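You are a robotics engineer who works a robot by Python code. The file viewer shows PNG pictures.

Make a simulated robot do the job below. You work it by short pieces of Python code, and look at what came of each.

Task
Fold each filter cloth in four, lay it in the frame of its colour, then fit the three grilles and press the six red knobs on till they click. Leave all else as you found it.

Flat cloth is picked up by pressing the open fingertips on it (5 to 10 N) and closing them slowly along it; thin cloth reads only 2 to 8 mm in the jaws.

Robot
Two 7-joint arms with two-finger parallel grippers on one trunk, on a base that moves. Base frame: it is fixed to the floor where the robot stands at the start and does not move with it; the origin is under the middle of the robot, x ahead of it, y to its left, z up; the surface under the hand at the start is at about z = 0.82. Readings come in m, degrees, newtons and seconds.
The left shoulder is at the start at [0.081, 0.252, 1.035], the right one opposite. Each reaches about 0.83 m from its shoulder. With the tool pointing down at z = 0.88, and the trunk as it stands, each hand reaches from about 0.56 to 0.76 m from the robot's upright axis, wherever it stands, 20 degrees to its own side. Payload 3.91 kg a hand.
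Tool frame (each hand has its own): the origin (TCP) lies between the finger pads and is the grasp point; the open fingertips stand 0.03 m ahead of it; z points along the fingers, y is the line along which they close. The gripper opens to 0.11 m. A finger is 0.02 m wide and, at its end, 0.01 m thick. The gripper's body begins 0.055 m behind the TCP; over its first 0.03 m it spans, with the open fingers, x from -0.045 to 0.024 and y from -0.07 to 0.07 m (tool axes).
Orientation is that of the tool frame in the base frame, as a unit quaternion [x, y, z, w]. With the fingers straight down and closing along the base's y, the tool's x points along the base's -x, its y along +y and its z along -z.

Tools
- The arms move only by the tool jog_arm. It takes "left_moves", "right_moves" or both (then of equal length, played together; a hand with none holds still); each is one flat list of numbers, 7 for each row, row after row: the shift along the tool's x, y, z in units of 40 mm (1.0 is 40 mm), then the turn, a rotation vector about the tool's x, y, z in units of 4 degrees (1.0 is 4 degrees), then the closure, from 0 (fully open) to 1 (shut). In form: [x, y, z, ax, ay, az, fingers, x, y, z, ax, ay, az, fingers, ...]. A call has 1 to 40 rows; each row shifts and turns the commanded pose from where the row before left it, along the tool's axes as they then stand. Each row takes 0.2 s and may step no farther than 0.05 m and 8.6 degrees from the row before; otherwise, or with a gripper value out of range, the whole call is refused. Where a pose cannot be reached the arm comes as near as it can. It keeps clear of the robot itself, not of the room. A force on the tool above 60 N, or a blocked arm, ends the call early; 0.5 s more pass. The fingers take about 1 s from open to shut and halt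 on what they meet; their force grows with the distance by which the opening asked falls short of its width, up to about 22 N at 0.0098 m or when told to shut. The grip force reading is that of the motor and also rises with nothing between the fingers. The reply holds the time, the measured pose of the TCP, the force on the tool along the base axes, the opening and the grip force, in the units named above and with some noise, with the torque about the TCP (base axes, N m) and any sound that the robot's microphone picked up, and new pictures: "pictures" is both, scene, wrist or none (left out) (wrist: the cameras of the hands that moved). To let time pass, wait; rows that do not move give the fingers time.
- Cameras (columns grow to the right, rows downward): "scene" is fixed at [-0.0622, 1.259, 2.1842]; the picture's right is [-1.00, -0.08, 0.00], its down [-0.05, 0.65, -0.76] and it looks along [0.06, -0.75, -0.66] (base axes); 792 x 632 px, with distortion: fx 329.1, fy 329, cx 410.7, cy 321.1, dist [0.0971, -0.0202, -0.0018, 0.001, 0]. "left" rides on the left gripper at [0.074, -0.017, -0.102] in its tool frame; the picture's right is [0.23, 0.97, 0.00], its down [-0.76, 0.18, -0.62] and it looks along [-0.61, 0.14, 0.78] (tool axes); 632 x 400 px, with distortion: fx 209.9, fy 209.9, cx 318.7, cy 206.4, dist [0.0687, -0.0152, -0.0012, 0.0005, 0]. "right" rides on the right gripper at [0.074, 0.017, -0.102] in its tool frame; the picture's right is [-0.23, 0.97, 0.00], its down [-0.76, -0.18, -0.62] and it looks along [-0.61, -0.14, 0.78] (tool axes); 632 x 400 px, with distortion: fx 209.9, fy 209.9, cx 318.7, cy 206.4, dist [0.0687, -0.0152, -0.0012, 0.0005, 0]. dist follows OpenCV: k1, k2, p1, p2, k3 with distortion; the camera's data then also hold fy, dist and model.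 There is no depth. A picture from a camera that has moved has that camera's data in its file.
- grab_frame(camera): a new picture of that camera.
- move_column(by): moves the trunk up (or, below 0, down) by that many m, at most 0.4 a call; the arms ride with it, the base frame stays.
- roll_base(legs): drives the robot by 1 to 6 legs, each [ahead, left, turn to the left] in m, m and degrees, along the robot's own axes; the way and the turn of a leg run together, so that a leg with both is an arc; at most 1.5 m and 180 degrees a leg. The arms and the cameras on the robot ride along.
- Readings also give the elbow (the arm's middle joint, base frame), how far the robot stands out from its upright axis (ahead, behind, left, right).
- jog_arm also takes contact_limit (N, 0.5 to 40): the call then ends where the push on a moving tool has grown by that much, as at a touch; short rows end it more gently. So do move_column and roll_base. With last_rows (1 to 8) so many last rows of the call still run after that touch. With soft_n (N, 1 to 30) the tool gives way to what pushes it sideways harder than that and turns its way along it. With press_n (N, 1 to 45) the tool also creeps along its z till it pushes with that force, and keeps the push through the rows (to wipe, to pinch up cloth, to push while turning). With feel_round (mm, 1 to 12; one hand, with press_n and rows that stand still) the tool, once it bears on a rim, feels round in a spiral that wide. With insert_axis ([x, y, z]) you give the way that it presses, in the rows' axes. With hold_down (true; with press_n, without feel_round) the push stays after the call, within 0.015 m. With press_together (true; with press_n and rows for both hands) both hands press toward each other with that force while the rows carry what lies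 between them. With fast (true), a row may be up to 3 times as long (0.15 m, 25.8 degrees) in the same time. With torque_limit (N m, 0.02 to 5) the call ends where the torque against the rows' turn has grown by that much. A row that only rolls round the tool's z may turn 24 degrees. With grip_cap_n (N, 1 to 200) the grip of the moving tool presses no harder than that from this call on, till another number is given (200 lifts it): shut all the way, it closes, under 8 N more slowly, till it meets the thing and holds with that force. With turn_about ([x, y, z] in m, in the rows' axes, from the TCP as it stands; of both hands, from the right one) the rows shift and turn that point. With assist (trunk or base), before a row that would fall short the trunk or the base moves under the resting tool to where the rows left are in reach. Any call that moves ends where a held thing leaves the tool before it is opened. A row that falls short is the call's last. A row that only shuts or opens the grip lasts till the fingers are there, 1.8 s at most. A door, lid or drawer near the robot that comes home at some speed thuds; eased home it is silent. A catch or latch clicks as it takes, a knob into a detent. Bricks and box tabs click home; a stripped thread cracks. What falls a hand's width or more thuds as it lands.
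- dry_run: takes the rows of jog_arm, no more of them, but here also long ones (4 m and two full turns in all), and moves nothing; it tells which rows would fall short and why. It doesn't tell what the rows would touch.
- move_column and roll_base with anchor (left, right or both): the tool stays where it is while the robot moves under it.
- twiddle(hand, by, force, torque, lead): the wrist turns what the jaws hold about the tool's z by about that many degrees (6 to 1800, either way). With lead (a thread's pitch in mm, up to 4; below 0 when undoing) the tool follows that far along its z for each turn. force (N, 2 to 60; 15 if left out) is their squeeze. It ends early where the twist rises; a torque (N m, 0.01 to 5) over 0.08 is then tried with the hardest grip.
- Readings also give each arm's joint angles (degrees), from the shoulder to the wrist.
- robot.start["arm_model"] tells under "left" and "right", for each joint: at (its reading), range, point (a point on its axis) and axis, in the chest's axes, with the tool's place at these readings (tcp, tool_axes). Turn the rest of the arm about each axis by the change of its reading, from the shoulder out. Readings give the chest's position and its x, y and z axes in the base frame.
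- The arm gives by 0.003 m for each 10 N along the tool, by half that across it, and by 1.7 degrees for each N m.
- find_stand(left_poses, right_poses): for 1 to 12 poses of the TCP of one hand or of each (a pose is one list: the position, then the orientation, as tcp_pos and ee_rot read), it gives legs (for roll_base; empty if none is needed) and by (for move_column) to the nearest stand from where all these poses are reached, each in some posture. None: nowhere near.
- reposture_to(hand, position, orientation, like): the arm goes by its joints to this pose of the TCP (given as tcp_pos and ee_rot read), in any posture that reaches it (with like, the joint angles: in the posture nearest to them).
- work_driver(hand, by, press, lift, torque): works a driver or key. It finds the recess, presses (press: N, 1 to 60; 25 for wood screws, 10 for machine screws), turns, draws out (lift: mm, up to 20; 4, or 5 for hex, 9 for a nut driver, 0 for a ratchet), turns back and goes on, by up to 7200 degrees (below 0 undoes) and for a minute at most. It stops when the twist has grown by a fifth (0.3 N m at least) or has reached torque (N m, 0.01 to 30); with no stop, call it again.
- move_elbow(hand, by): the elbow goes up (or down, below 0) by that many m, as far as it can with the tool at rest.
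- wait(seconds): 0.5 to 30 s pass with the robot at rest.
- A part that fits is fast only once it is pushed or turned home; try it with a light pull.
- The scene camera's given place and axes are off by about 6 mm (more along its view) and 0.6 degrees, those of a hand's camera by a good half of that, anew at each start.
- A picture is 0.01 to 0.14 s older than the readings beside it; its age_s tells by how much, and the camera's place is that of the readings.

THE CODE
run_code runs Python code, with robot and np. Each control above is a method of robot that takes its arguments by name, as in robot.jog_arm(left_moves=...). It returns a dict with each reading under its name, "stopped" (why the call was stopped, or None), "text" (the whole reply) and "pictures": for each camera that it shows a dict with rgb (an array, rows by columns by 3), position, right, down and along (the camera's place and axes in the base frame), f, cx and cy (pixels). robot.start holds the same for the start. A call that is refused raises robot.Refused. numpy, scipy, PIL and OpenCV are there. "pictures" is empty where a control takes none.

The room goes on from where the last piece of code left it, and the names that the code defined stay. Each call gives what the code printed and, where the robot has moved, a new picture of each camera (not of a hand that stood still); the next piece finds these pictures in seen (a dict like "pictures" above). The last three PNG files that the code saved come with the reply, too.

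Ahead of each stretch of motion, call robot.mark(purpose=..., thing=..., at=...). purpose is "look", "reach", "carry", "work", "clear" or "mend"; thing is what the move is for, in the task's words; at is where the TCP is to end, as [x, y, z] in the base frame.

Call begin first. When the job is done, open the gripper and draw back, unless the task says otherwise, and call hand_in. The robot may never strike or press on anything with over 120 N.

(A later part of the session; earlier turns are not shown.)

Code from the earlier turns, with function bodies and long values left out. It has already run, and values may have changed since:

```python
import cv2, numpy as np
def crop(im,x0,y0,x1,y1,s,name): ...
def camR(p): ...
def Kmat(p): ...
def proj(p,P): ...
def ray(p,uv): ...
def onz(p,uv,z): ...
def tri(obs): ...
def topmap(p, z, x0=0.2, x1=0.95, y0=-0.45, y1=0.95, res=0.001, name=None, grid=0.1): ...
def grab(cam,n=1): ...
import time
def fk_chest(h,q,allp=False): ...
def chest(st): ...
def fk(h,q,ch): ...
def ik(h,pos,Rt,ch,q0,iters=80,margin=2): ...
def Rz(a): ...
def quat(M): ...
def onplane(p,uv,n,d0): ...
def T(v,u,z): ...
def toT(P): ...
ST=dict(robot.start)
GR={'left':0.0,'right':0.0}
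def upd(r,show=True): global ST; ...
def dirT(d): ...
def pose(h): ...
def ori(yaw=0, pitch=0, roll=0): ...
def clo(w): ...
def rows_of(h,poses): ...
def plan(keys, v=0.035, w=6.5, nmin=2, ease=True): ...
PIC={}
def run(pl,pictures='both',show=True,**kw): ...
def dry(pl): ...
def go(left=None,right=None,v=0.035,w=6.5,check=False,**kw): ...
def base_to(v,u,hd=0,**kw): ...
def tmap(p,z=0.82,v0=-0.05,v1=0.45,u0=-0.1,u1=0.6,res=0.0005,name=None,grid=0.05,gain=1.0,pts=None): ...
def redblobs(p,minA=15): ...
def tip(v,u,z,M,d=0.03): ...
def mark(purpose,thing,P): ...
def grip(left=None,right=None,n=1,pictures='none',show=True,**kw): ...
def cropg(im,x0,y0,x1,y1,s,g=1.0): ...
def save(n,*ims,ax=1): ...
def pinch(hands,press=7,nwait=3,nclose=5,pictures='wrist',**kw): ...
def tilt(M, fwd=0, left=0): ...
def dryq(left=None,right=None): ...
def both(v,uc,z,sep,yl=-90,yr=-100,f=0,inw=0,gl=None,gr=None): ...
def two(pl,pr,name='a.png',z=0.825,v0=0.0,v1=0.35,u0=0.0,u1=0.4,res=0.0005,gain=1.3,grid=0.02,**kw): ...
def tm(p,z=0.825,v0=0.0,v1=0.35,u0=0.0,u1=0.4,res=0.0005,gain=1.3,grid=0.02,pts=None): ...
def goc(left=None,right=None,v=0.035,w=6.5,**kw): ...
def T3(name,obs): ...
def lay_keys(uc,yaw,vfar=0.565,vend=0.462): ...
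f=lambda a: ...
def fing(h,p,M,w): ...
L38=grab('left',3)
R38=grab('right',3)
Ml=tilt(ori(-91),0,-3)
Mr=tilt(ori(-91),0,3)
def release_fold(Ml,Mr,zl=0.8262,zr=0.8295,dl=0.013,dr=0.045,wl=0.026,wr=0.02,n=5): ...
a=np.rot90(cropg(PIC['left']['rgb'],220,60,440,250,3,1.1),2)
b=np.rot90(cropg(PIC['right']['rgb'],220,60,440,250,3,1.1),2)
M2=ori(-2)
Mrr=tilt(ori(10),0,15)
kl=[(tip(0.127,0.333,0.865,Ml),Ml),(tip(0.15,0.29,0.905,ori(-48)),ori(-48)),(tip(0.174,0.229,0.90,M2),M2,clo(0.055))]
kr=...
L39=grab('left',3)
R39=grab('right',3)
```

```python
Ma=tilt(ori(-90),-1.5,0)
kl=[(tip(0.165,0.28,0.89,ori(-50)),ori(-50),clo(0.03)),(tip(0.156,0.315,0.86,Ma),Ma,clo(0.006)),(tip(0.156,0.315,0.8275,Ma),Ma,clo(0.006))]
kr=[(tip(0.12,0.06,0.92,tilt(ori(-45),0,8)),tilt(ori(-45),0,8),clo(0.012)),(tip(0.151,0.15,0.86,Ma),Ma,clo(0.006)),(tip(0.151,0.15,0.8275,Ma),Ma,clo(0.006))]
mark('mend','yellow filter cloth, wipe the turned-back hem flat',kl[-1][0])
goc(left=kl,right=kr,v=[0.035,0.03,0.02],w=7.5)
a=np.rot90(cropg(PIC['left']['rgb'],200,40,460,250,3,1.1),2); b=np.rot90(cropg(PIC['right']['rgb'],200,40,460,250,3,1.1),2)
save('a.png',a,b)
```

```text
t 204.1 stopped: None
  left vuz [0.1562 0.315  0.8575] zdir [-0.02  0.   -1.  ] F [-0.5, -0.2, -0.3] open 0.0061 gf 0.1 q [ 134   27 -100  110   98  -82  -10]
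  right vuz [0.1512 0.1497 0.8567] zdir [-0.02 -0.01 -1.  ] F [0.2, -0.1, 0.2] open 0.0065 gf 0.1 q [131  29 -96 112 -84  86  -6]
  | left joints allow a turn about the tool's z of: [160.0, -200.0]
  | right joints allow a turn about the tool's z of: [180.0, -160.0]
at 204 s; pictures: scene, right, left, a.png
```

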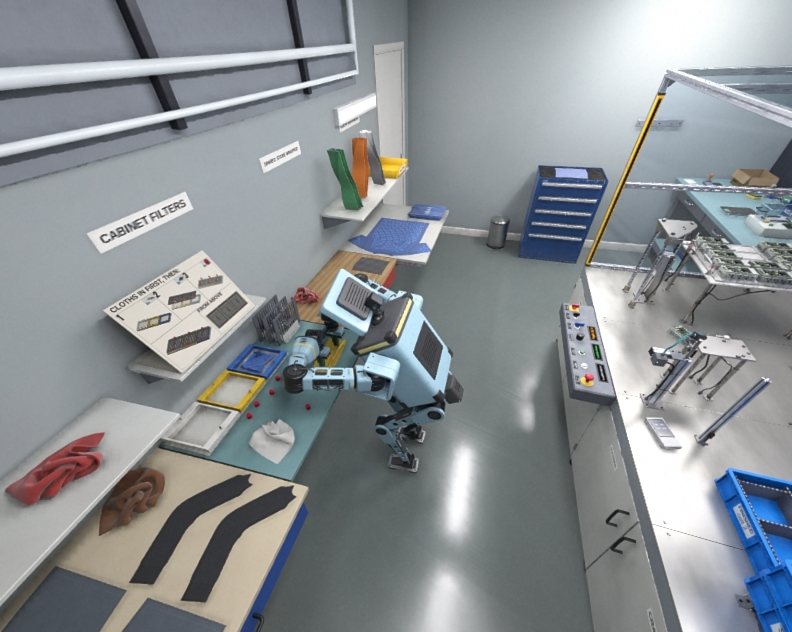

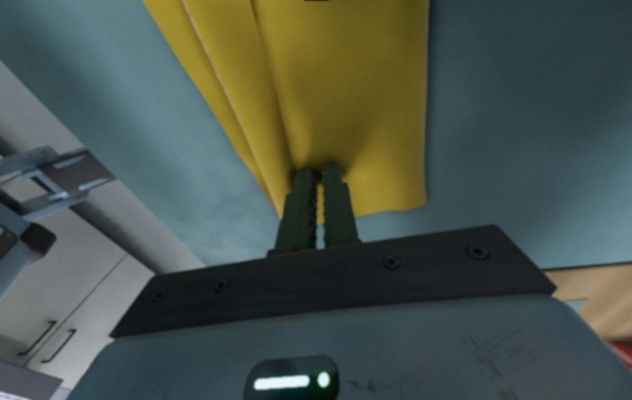

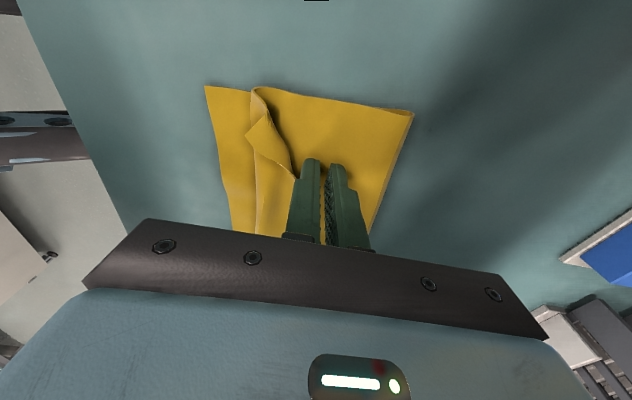

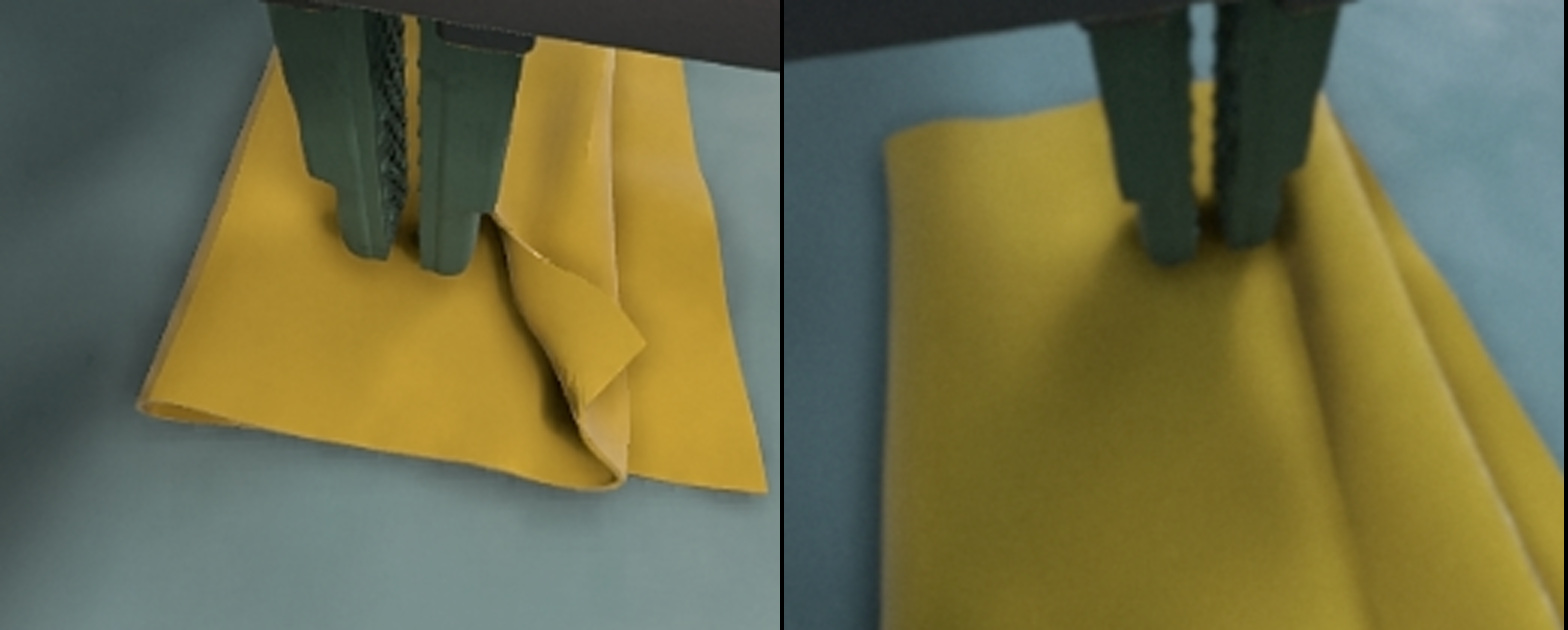

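```python
def wipe_open(W,n=10,press=2.5,nwait=2):
    mv={}
    for h,w1 in W.items():
        w0=ST[h+'_opening']; rows=[0,0,0,0,0,0,GR[h]]*nwait
        for i in range(n):
            rows+=[0,-(w1-w0)/n/2/0.04,0,0,0,0,clo(w0+(w1-w0)*(i+1)/n)]
        mv[h+'_moves']=[float(x) for x in rows]; GR[h]=clo(w1)
    r=robot.jog_arm(pictures='wrist',press_n=press,**mv); PIC.update(r['pictures']); return upd(r)
wipe_open({'left':0.08,'right':0.068})
a=np.rot90(cropg(PIC['left']['rgb'],160,40,480,250,3,1.1),2); b=np.rot90(cropg(PIC['right']['rgb'],160,40,480,250,3,1.1),2)
save('a.png',a,b)
```

```text
t 206.8 stopped: None
  left vuz [0.1187 0.3149 0.8557] zdir [-0.02 -0.   -1.  ] F [0.6, -0.2, 1.5] open 0.0802 gf 0.5 q [134  28 -99 118  97 -82  -3]
  right vuz [0.1201 0.1493 0.8563] zdir [-0.02 -0.   -1.  ] F [0.4, -0.1, 2.4] open 0.068 gf 0.6 q [131  30 -96 119 -84  85   0]
  | left joints allow a turn about the tool's z of: [170.0, -190.0]
  | right joints allow a turn about the tool's z of: [170.0, -170.0]
at 207 s; pictures: scene, right, left, a.png
```

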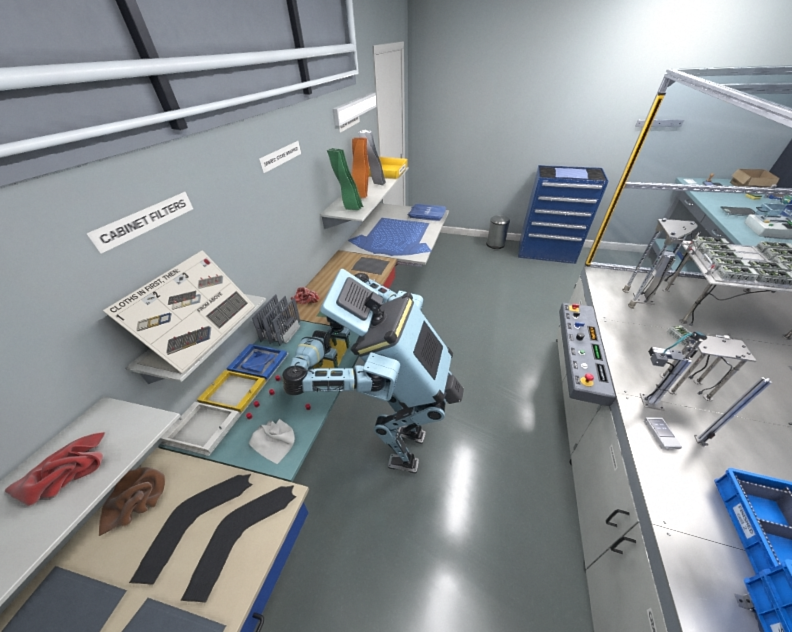

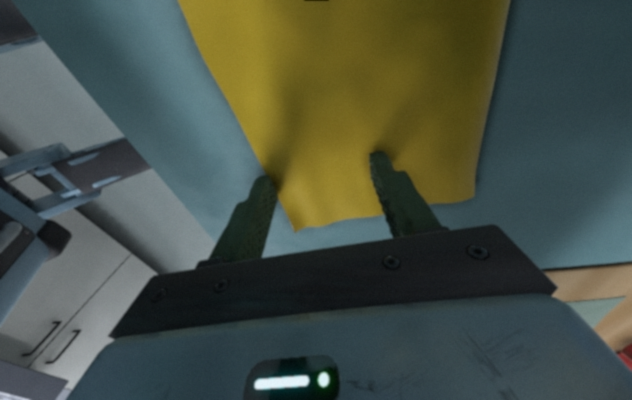

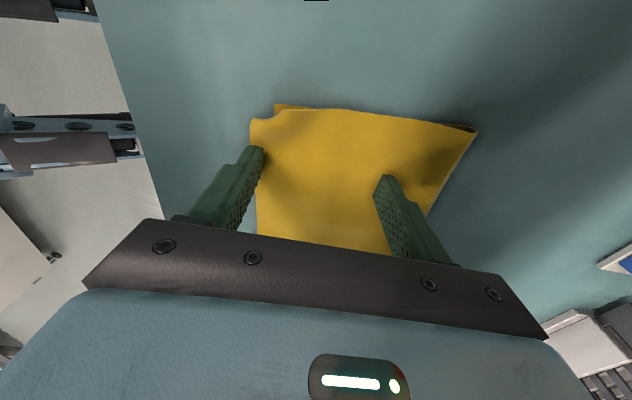

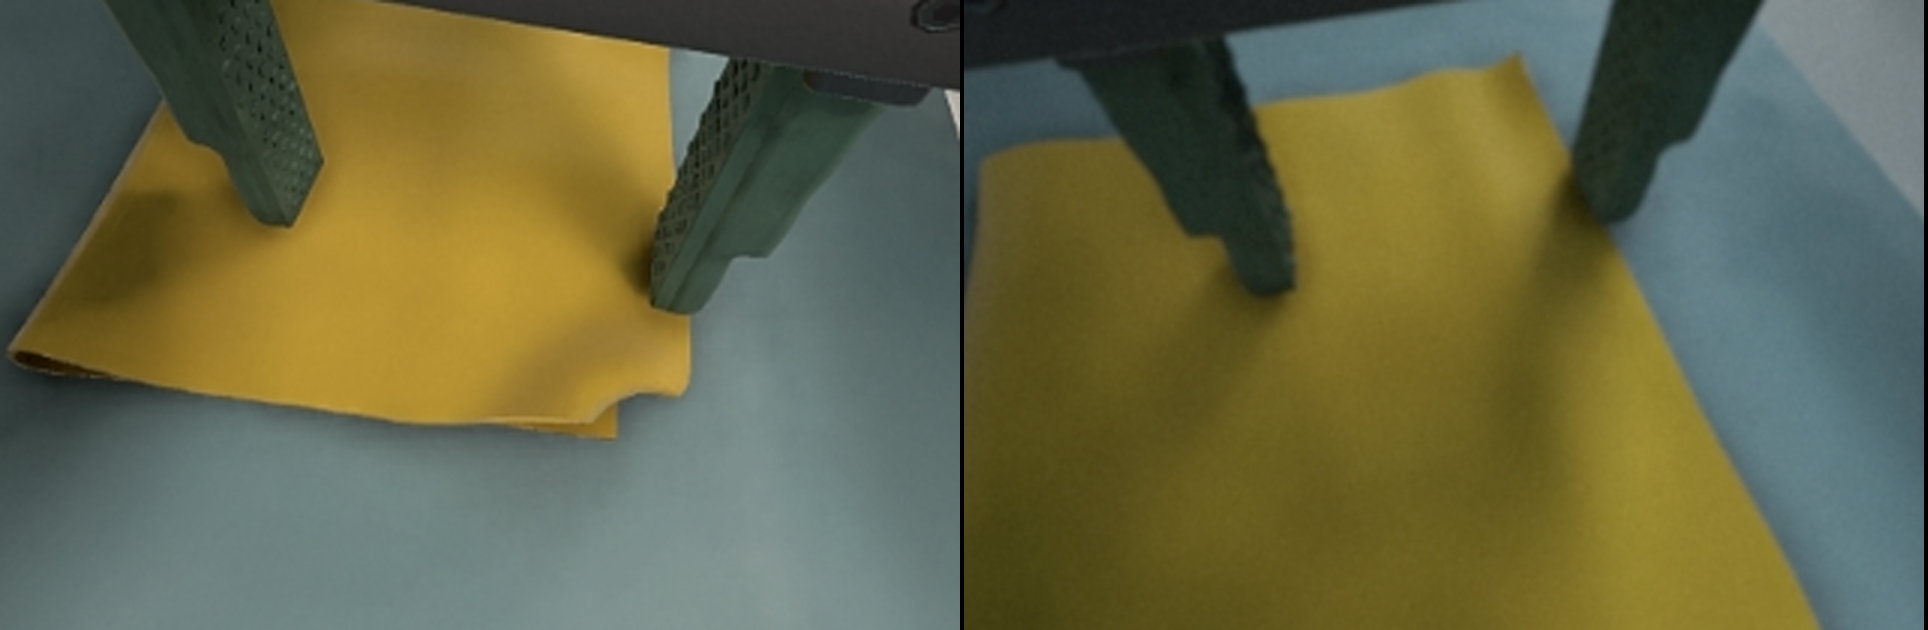

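```python
M2=ori(5)
kl=[(tip(0.12,0.313,0.86,Ma),Ma),(tip(0.135,0.28,0.895,ori(-45)),ori(-45)),(tip(0.146,0.236,0.895,M2),M2,clo(0.055))]
kr=[(tip(0.12,0.145,0.865,Ma),Ma),(tip(0.10,0.02,0.95,tilt(ori(-42),0,10)),tilt(ori(-42),0,10)),(tip(0.09,-0.06,0.99,Mrr),Mrr,clo(0.02))]
mark('reach','yellow filter cloth, middle for the second fold',tip(0.146,0.236,0.826,M2))
goc(left=kl,right=kr,v=0.03,w=7.5)
L40=grab('left',3);R40=grab('right',3)
two(L40,R40,v0=0.03,v1=0.28,u0=0.04,u1=0.42,gain=1.1)
```

```text
t 210.8 stopped: None
  left vuz [0.1474 0.2358 0.9239] zdir [-0.01  0.   -1.  ] F [-0.1, -0.1, -0.1] open 0.0558 gf 0.1 q [ 146   13 -101  101  111  -80   88]
  right vuz [ 0.091  -0.0676  1.0183] zdir [-0.01  0.26 -0.97] F [0.1, 0.0, 0.2] open 0.019 gf 0.0 q [ 133   73  -67  123  -61  102 -131]
  | left joints allow a turn about the tool's z of: [260.0, -100.0]
  | right joints allow a turn about the tool's z of: [310.0, -40.0]
at 211 s; pictures: scene, right, left, a.png
```

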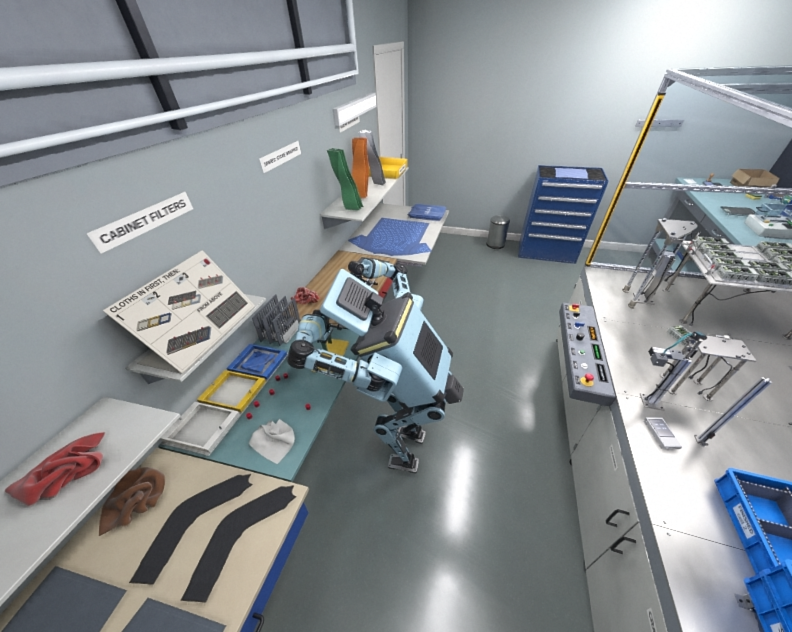

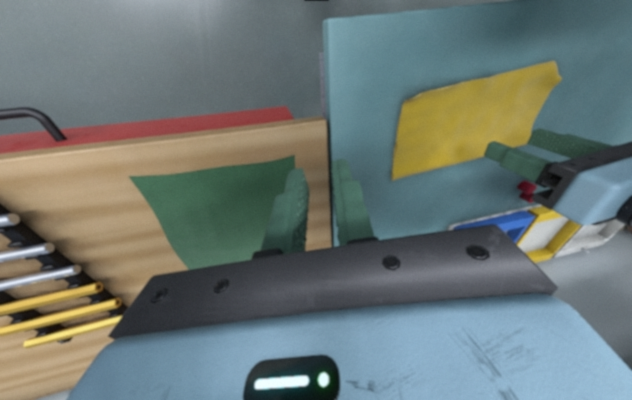

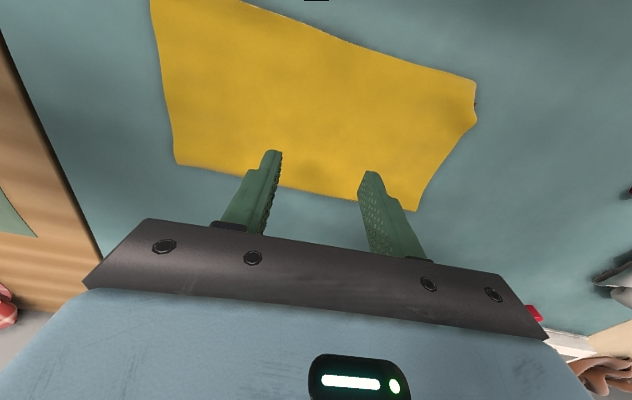

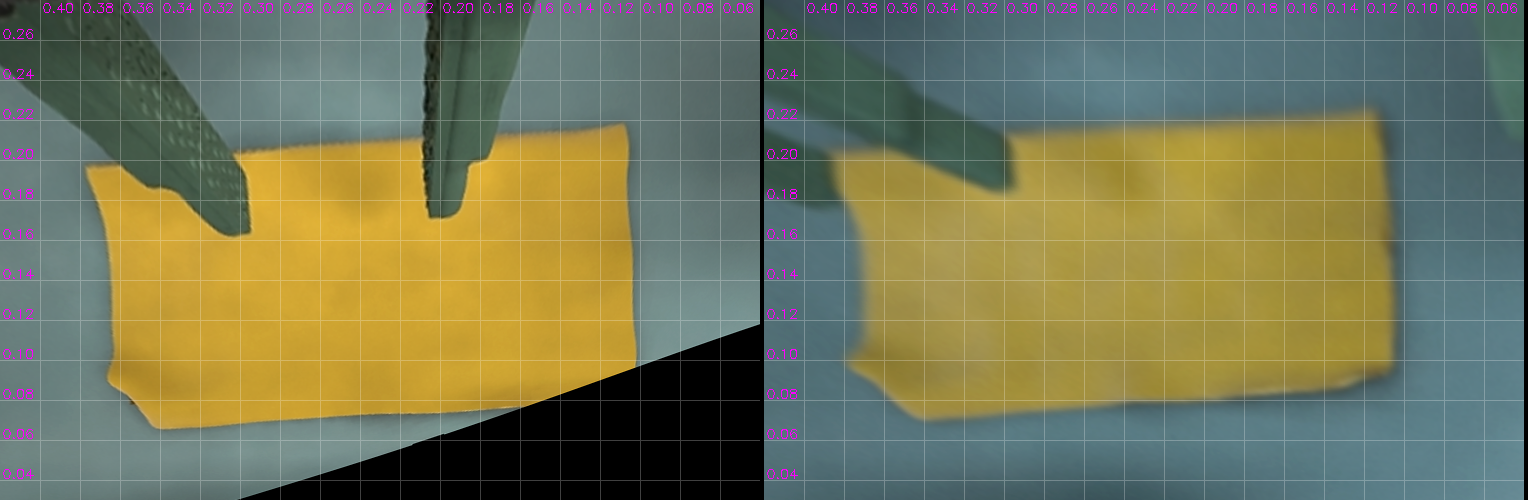

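```python
M2=ori(3.5)
goc(left=[(tip(0.143,0.234,0.8285,M2),M2,clo(0.052))],v=0.025,pictures='none',show=False)
pinch(['left'],press=8,nwait=2,nclose=8)
save('a.png',np.rot90(cropg(PIC['left']['rgb'],130,10,510,250,3,1.1),2))
```

```text
t 215.7 stopped: None
  left vuz [0.1426 0.2347 0.8551] zdir [ 0. -0. -1.] F [-0.2, 1.6, 6.9] open 0.0092 gf 21.6 q [ 140   12 -106  104  103  -74   90]
  right vuz [ 0.0908 -0.0676  1.0185] zdir [-0.01  0.26 -0.97] F [-0.2, -0.1, -0.1] open 0.019 gf 0.1 q [ 133   73  -67  123  -61  102 -131]
  | left joints allow a turn about the tool's z of: [260.0, -100.0]
at 216 s; pictures: scene, left, a.png
```

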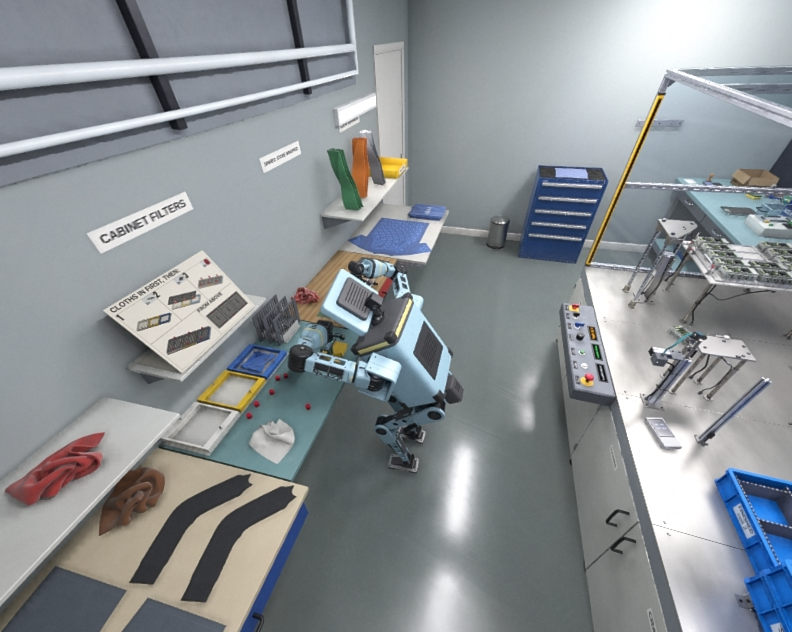

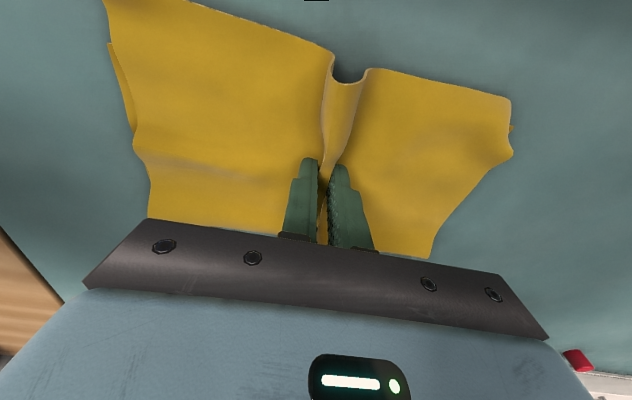

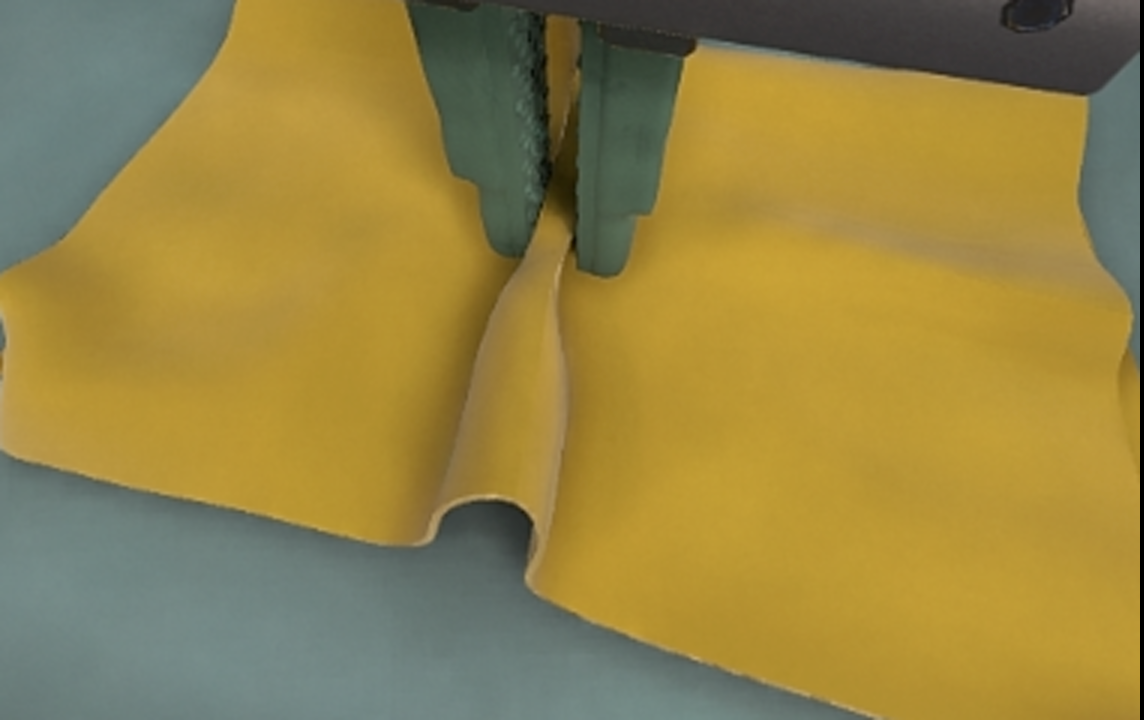

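```python
mark('work','yellow filter cloth, second fold',tip(0.143,0.235,0.96,M2))
goc(left=[(tip(0.143,0.2347,0.89,M2),M2),(tip(0.15,0.24,0.955,ori(0)),ori(0)),(tip(0.2,0.33,0.985,ori(-35)),ori(-35))],v=[0.018,0.022,0.03])
time.sleep(0.7)
L41=grab('left',2);R41=grab('right',3);S41=grab('scene',3)
save('a.png',np.rot90(cropg(L41['rgb'],200,0,440,250,4,1.1),2),np.rot90(cropg(R41['rgb'],440,90,632,250,4,1.1),2))
```

```text
t 218.9 stopped: None
  left vuz [0.2008 0.3297 1.0117] zdir [-0.    0.01 -1.  ] F [-0.3, 0.4, -0.7] open 0.0034 gf 21.9 q [147  25 -92  94 111 -97  34]
  right vuz [ 0.0914 -0.0678  1.0185] zdir [-0.01  0.26 -0.97] F [-0.1, -0.2, -0.2] open 0.019 gf 0.1 q [ 133   73  -67  123  -61  102 -131]
  | left joints allow a turn about the tool's z of: [210.0, -150.0]
at 219 s; pictures: scene, left, a.png
```

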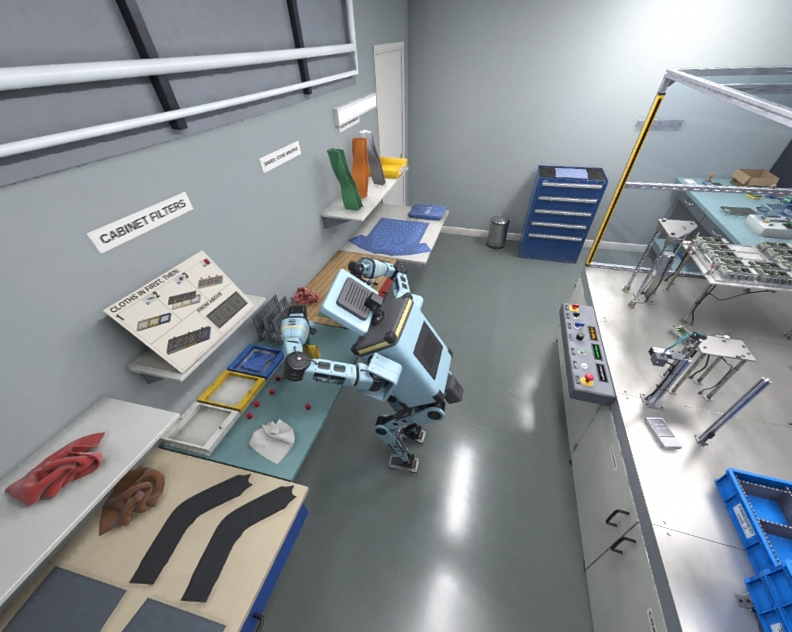

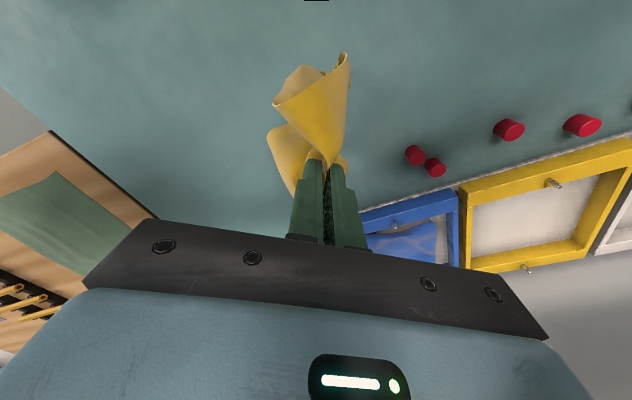

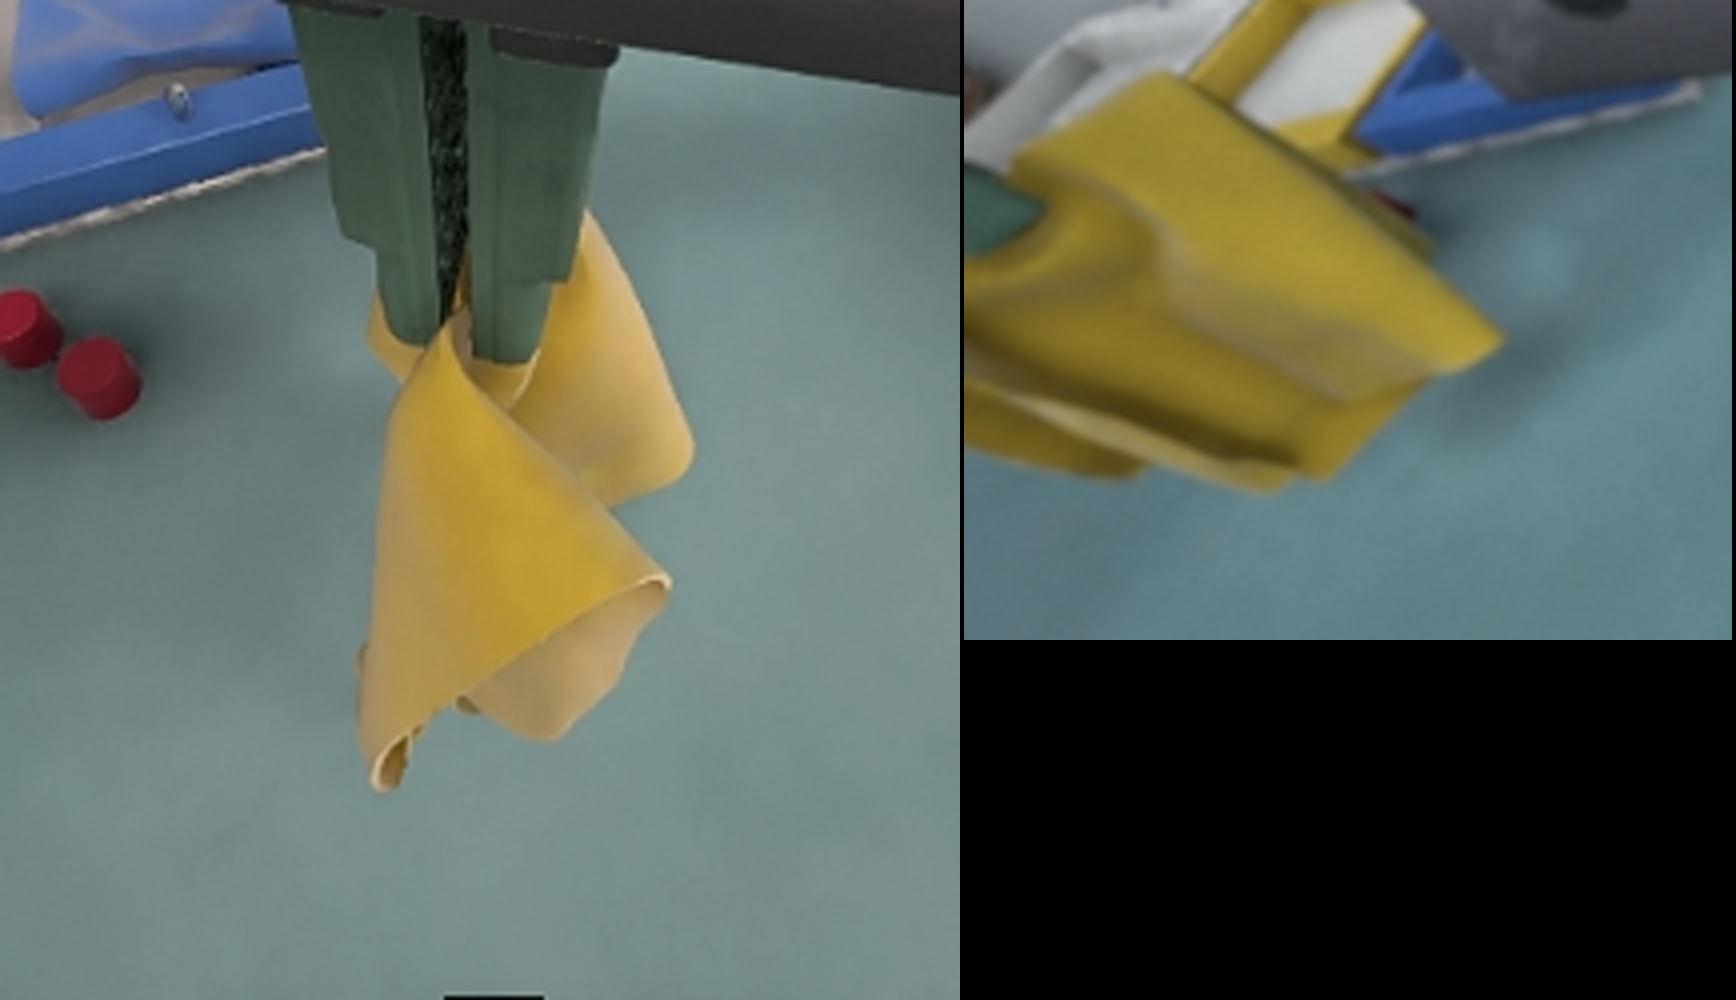

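```python
save('a.png',tm(L41,z=0.861,v0=0.34,v1=0.64,u0=0.28,u1=0.9,res=0.0004,gain=1.1))
```

```text
at 219 s; pictures: a.png
```

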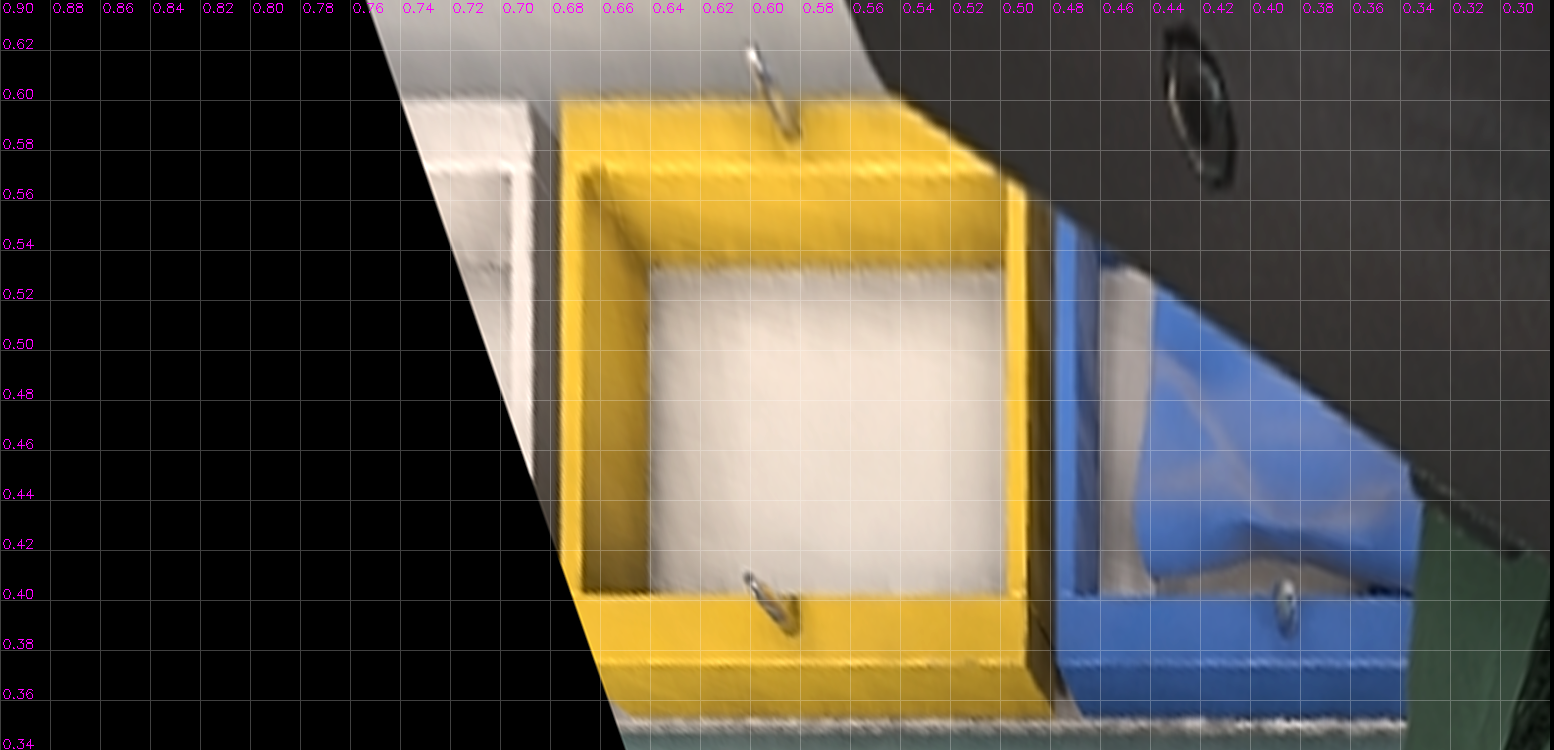

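```python
g=lambda a,y=-90: tilt(ori(y),a,0)
UY=0.583
mark('carry','folded yellow filter cloth',tip(0.447,UY,0.842,g(22)))
goc(left=[(tip(0.31,0.50,1.005,g(28,-72)),g(28,-72)),(tip(0.43,UY,1.008,g(52)),g(52)),(tip(0.535,UY,0.985,g(58)),g(58))],v=0.03)
time.sleep(0.7)
L42=grab('left',2);S42=grab('scene',3)
save('a.png',np.rot90(cropg(L42['rgb'],60,0,440,250,3,1.1),2),cropg(S42['rgb'],190,330,290,430,7))
```

```text
t 223.1 stopped: None
  left vuz [0.5088 0.5825 0.9998] zdir [ 0.85 -0.   -0.53] F [-0.1, -0.2, -1.0] open 0.0034 gf 21.5 q [132  38 -93  61  67 -42 -56]
  right vuz [ 0.0913 -0.0675  1.0186] zdir [-0.01  0.26 -0.97] F [-0.1, 0.1, -0.2] open 0.019 gf 0.0 q [ 133   73  -67  123  -61  102 -131]
  | left joints allow a turn about the tool's z of: [120.0, -300.0]
at 224 s; pictures: scene, left, a.png
```

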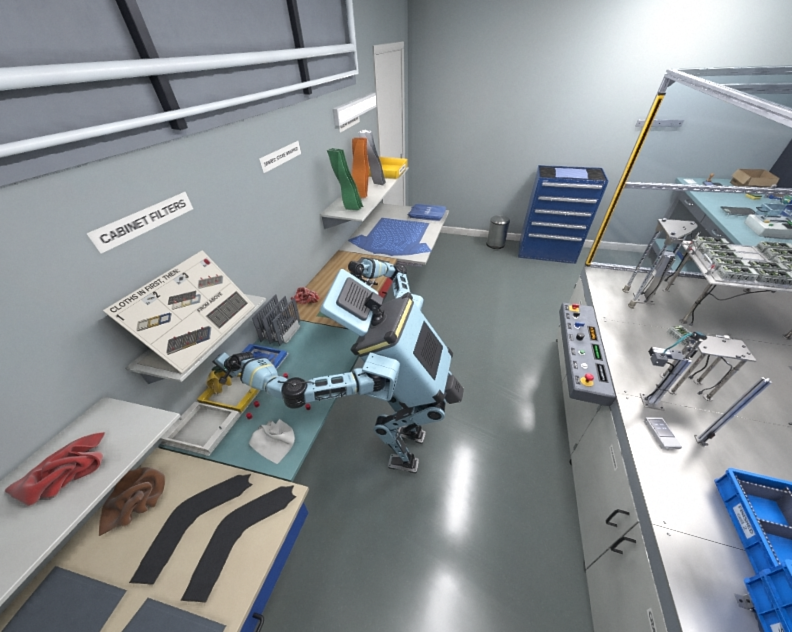

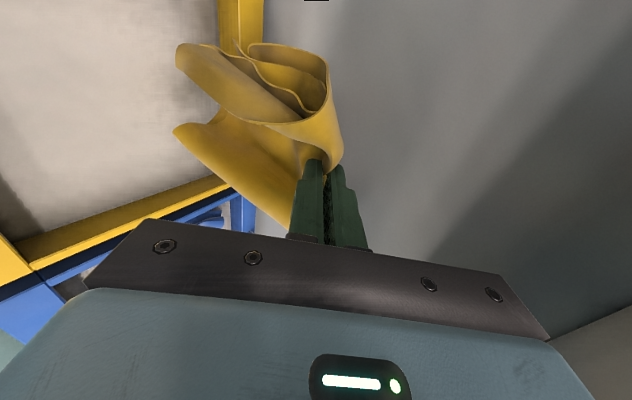

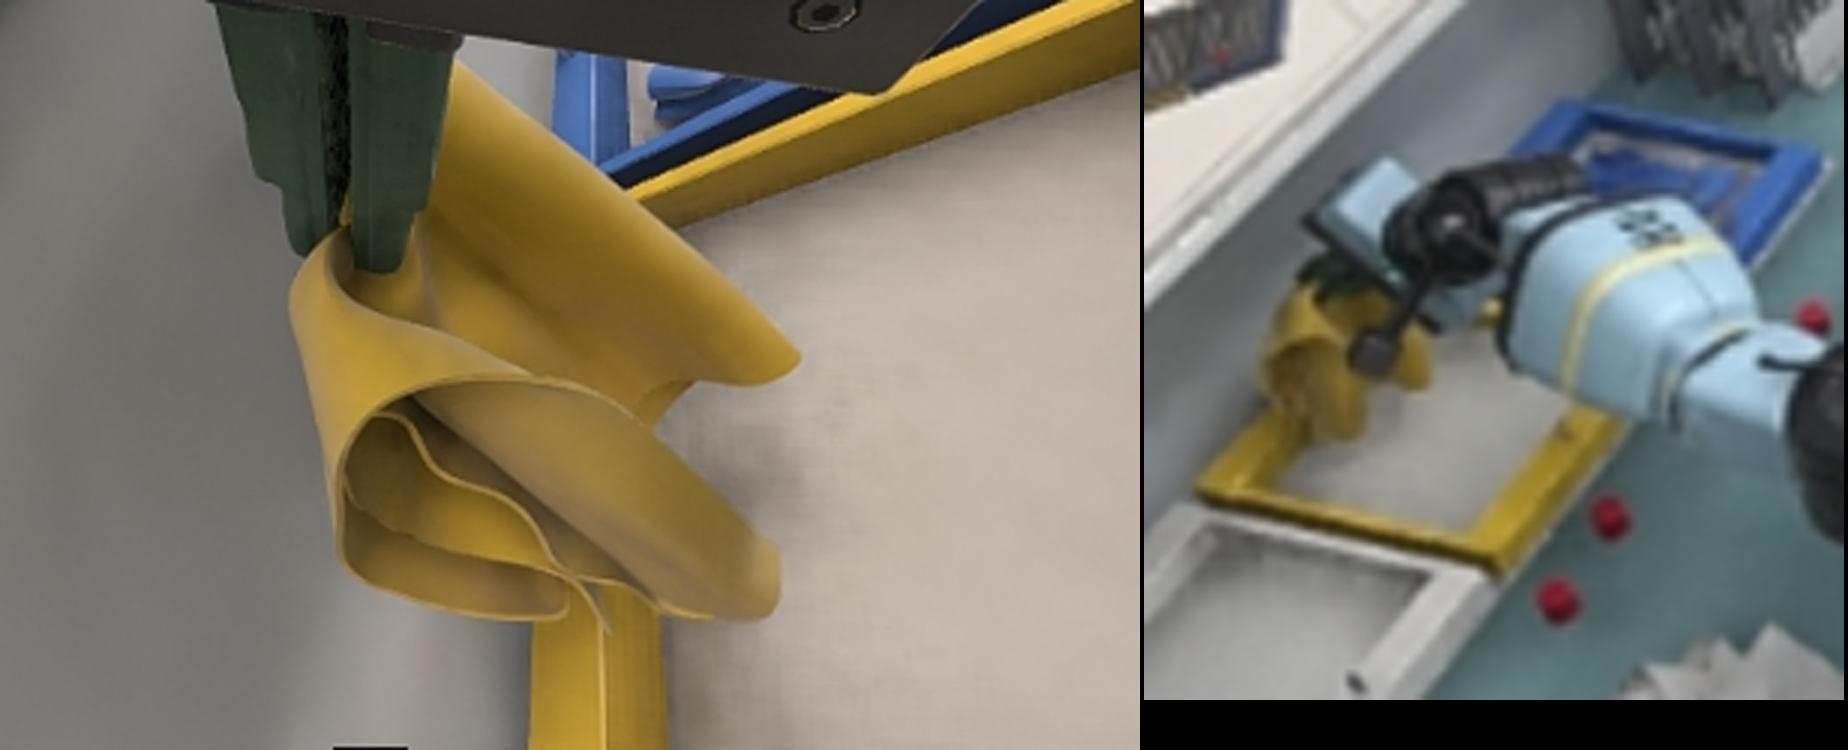

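```python
goc(left=[(tip(0.566,UY,0.962,g(56)),g(56)),(tip(0.558,UY,0.928,g(52)),g(52)),(tip(0.51,UY,0.885,g(40)),g(40)),(tip(0.462,UY,0.856,g(24)),g(24))],v=0.018,w=5)
L43=grab('left',2);S43=grab('scene',3)
save('a.png',np.rot90(cropg(L43['rgb'],130,0,510,250,3,1.1),2),cropg(S43['rgb'],190,330,290,430,7))
```

```text
t 227.8 stopped: None
  left vuz [0.4492 0.5831 0.8837] zdir [ 0.41  0.   -0.91] F [0.1, 0.0, -0.4] open 0.0031 gf 21.9 q [128  33 -94  52  86 -68 -72]
  right vuz [ 0.0912 -0.0676  1.0186] zdir [-0.01  0.26 -0.97] F [0.1, 0.0, 0.2] open 0.019 gf 0.0 q [ 133   73  -67  123  -61  102 -131]
  | left joints allow a turn about the tool's z of: [100.0, -240.0]
at 228 s; pictures: scene, left, a.png
```

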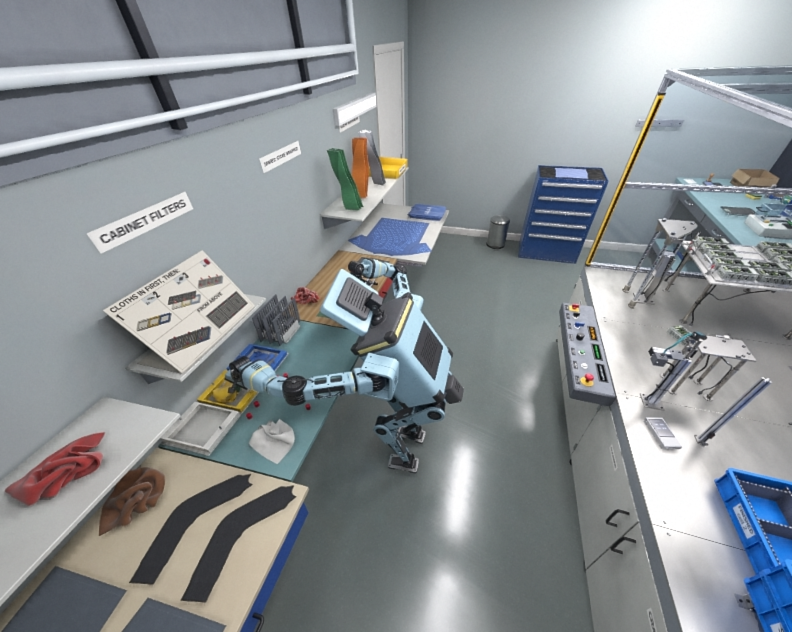

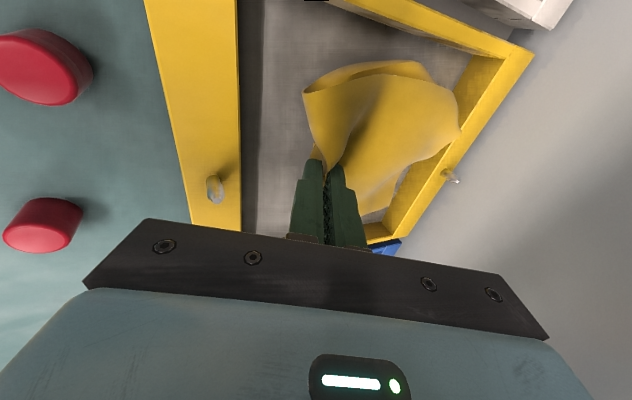

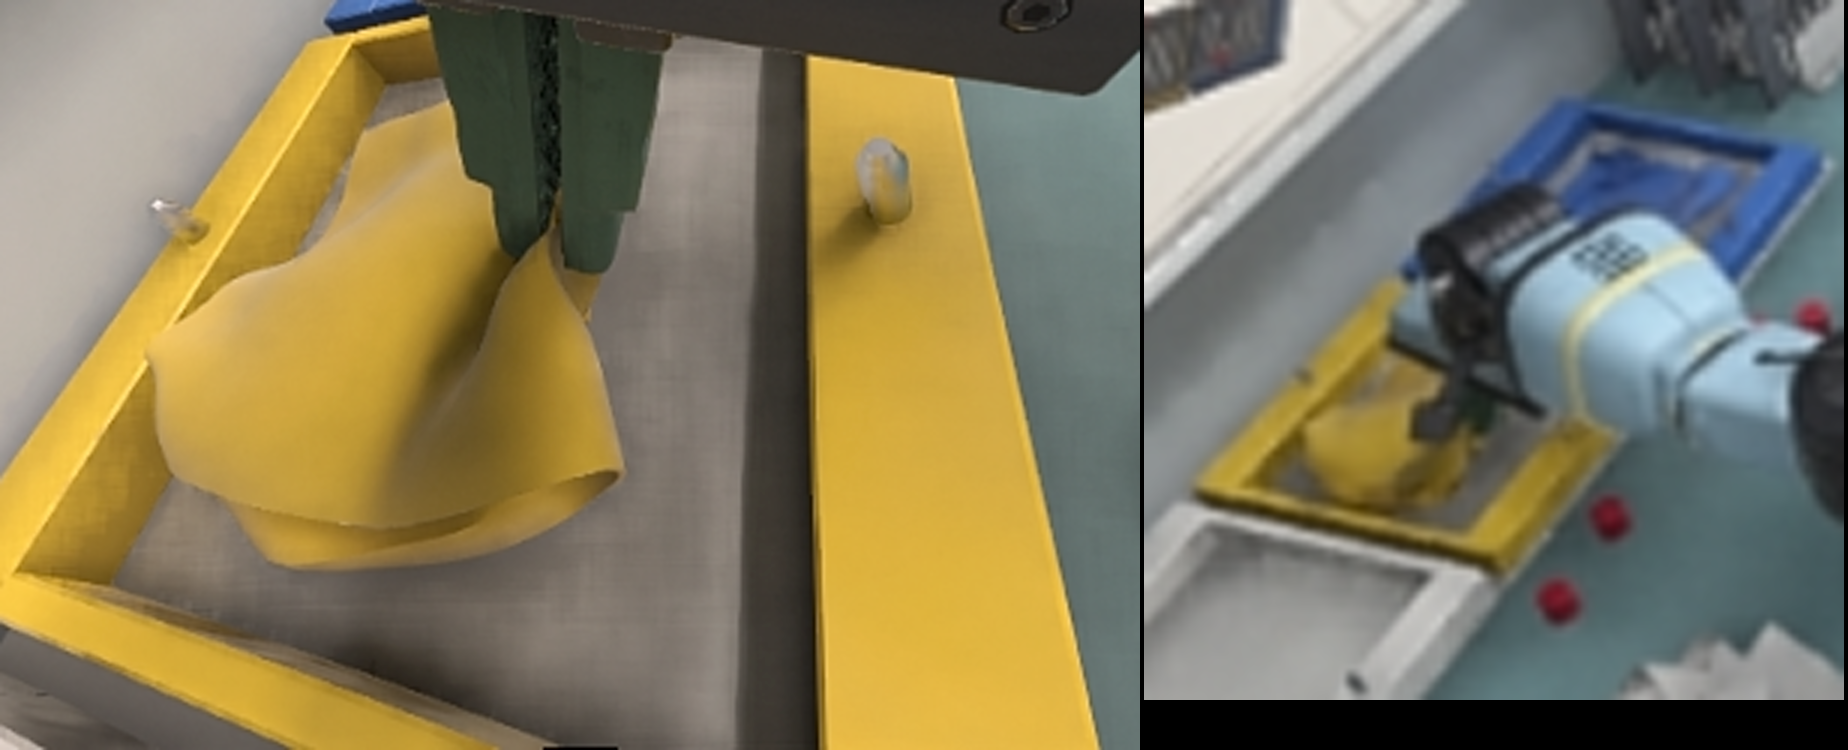

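```python
save('a.png',tm(L43,z=0.84,v0=0.38,v1=0.62,u0=0.47,u1=0.7,res=0.00025,gain=1.1))
```

```text
at 228 s; pictures: a.png
```

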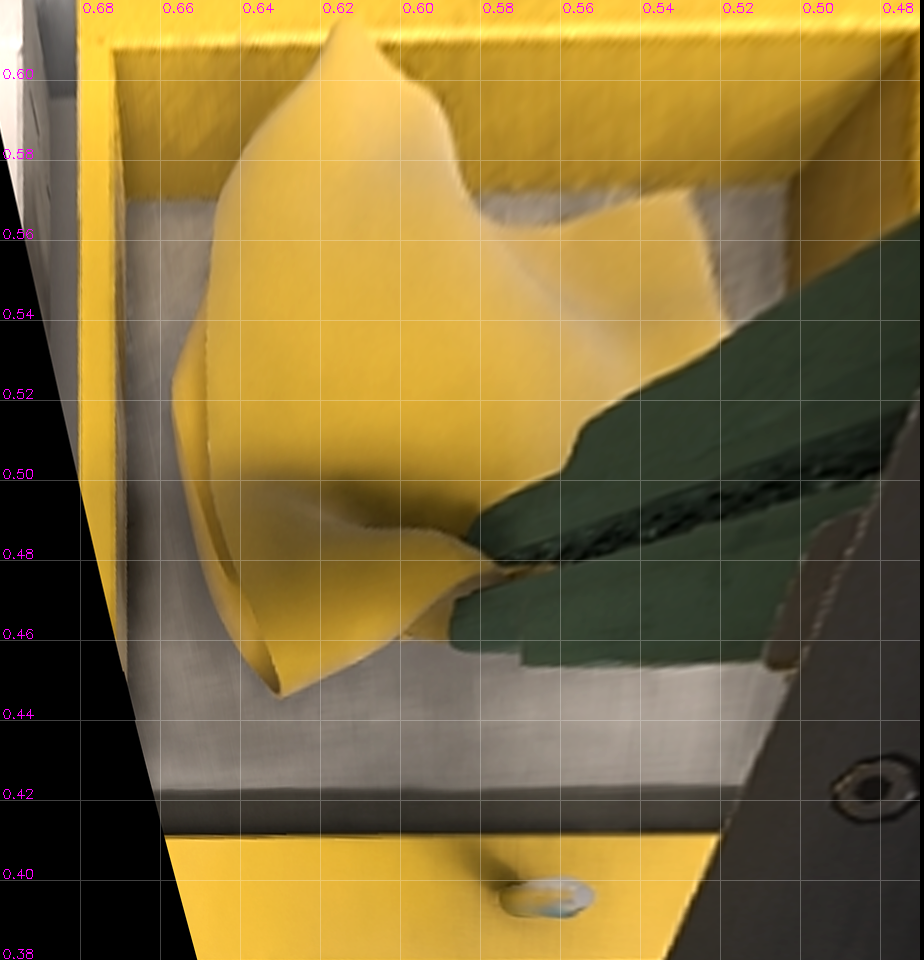

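```python
Lc=grab('left',4); Sc=grab('scene',6); Rc=grab('right',4)
save('a.png',cropg(Lc['rgb'],0,0,632,400,2,1.3))
uv=proj(Sc,T(0.3,0.5,0.83)); print(uv)
save('b.png',cropg(Sc['rgb'],int(uv[0])-110,int(uv[1])-80,int(uv[0])+110,int(uv[1])+80,5,1.2))
save('c.png',cropg(Rc['rgb'],0,0,632,400,2,1.3))
```

```text
[282.511  382.6021]
at 228 s; pictures: a.png, b.png, c.png
```

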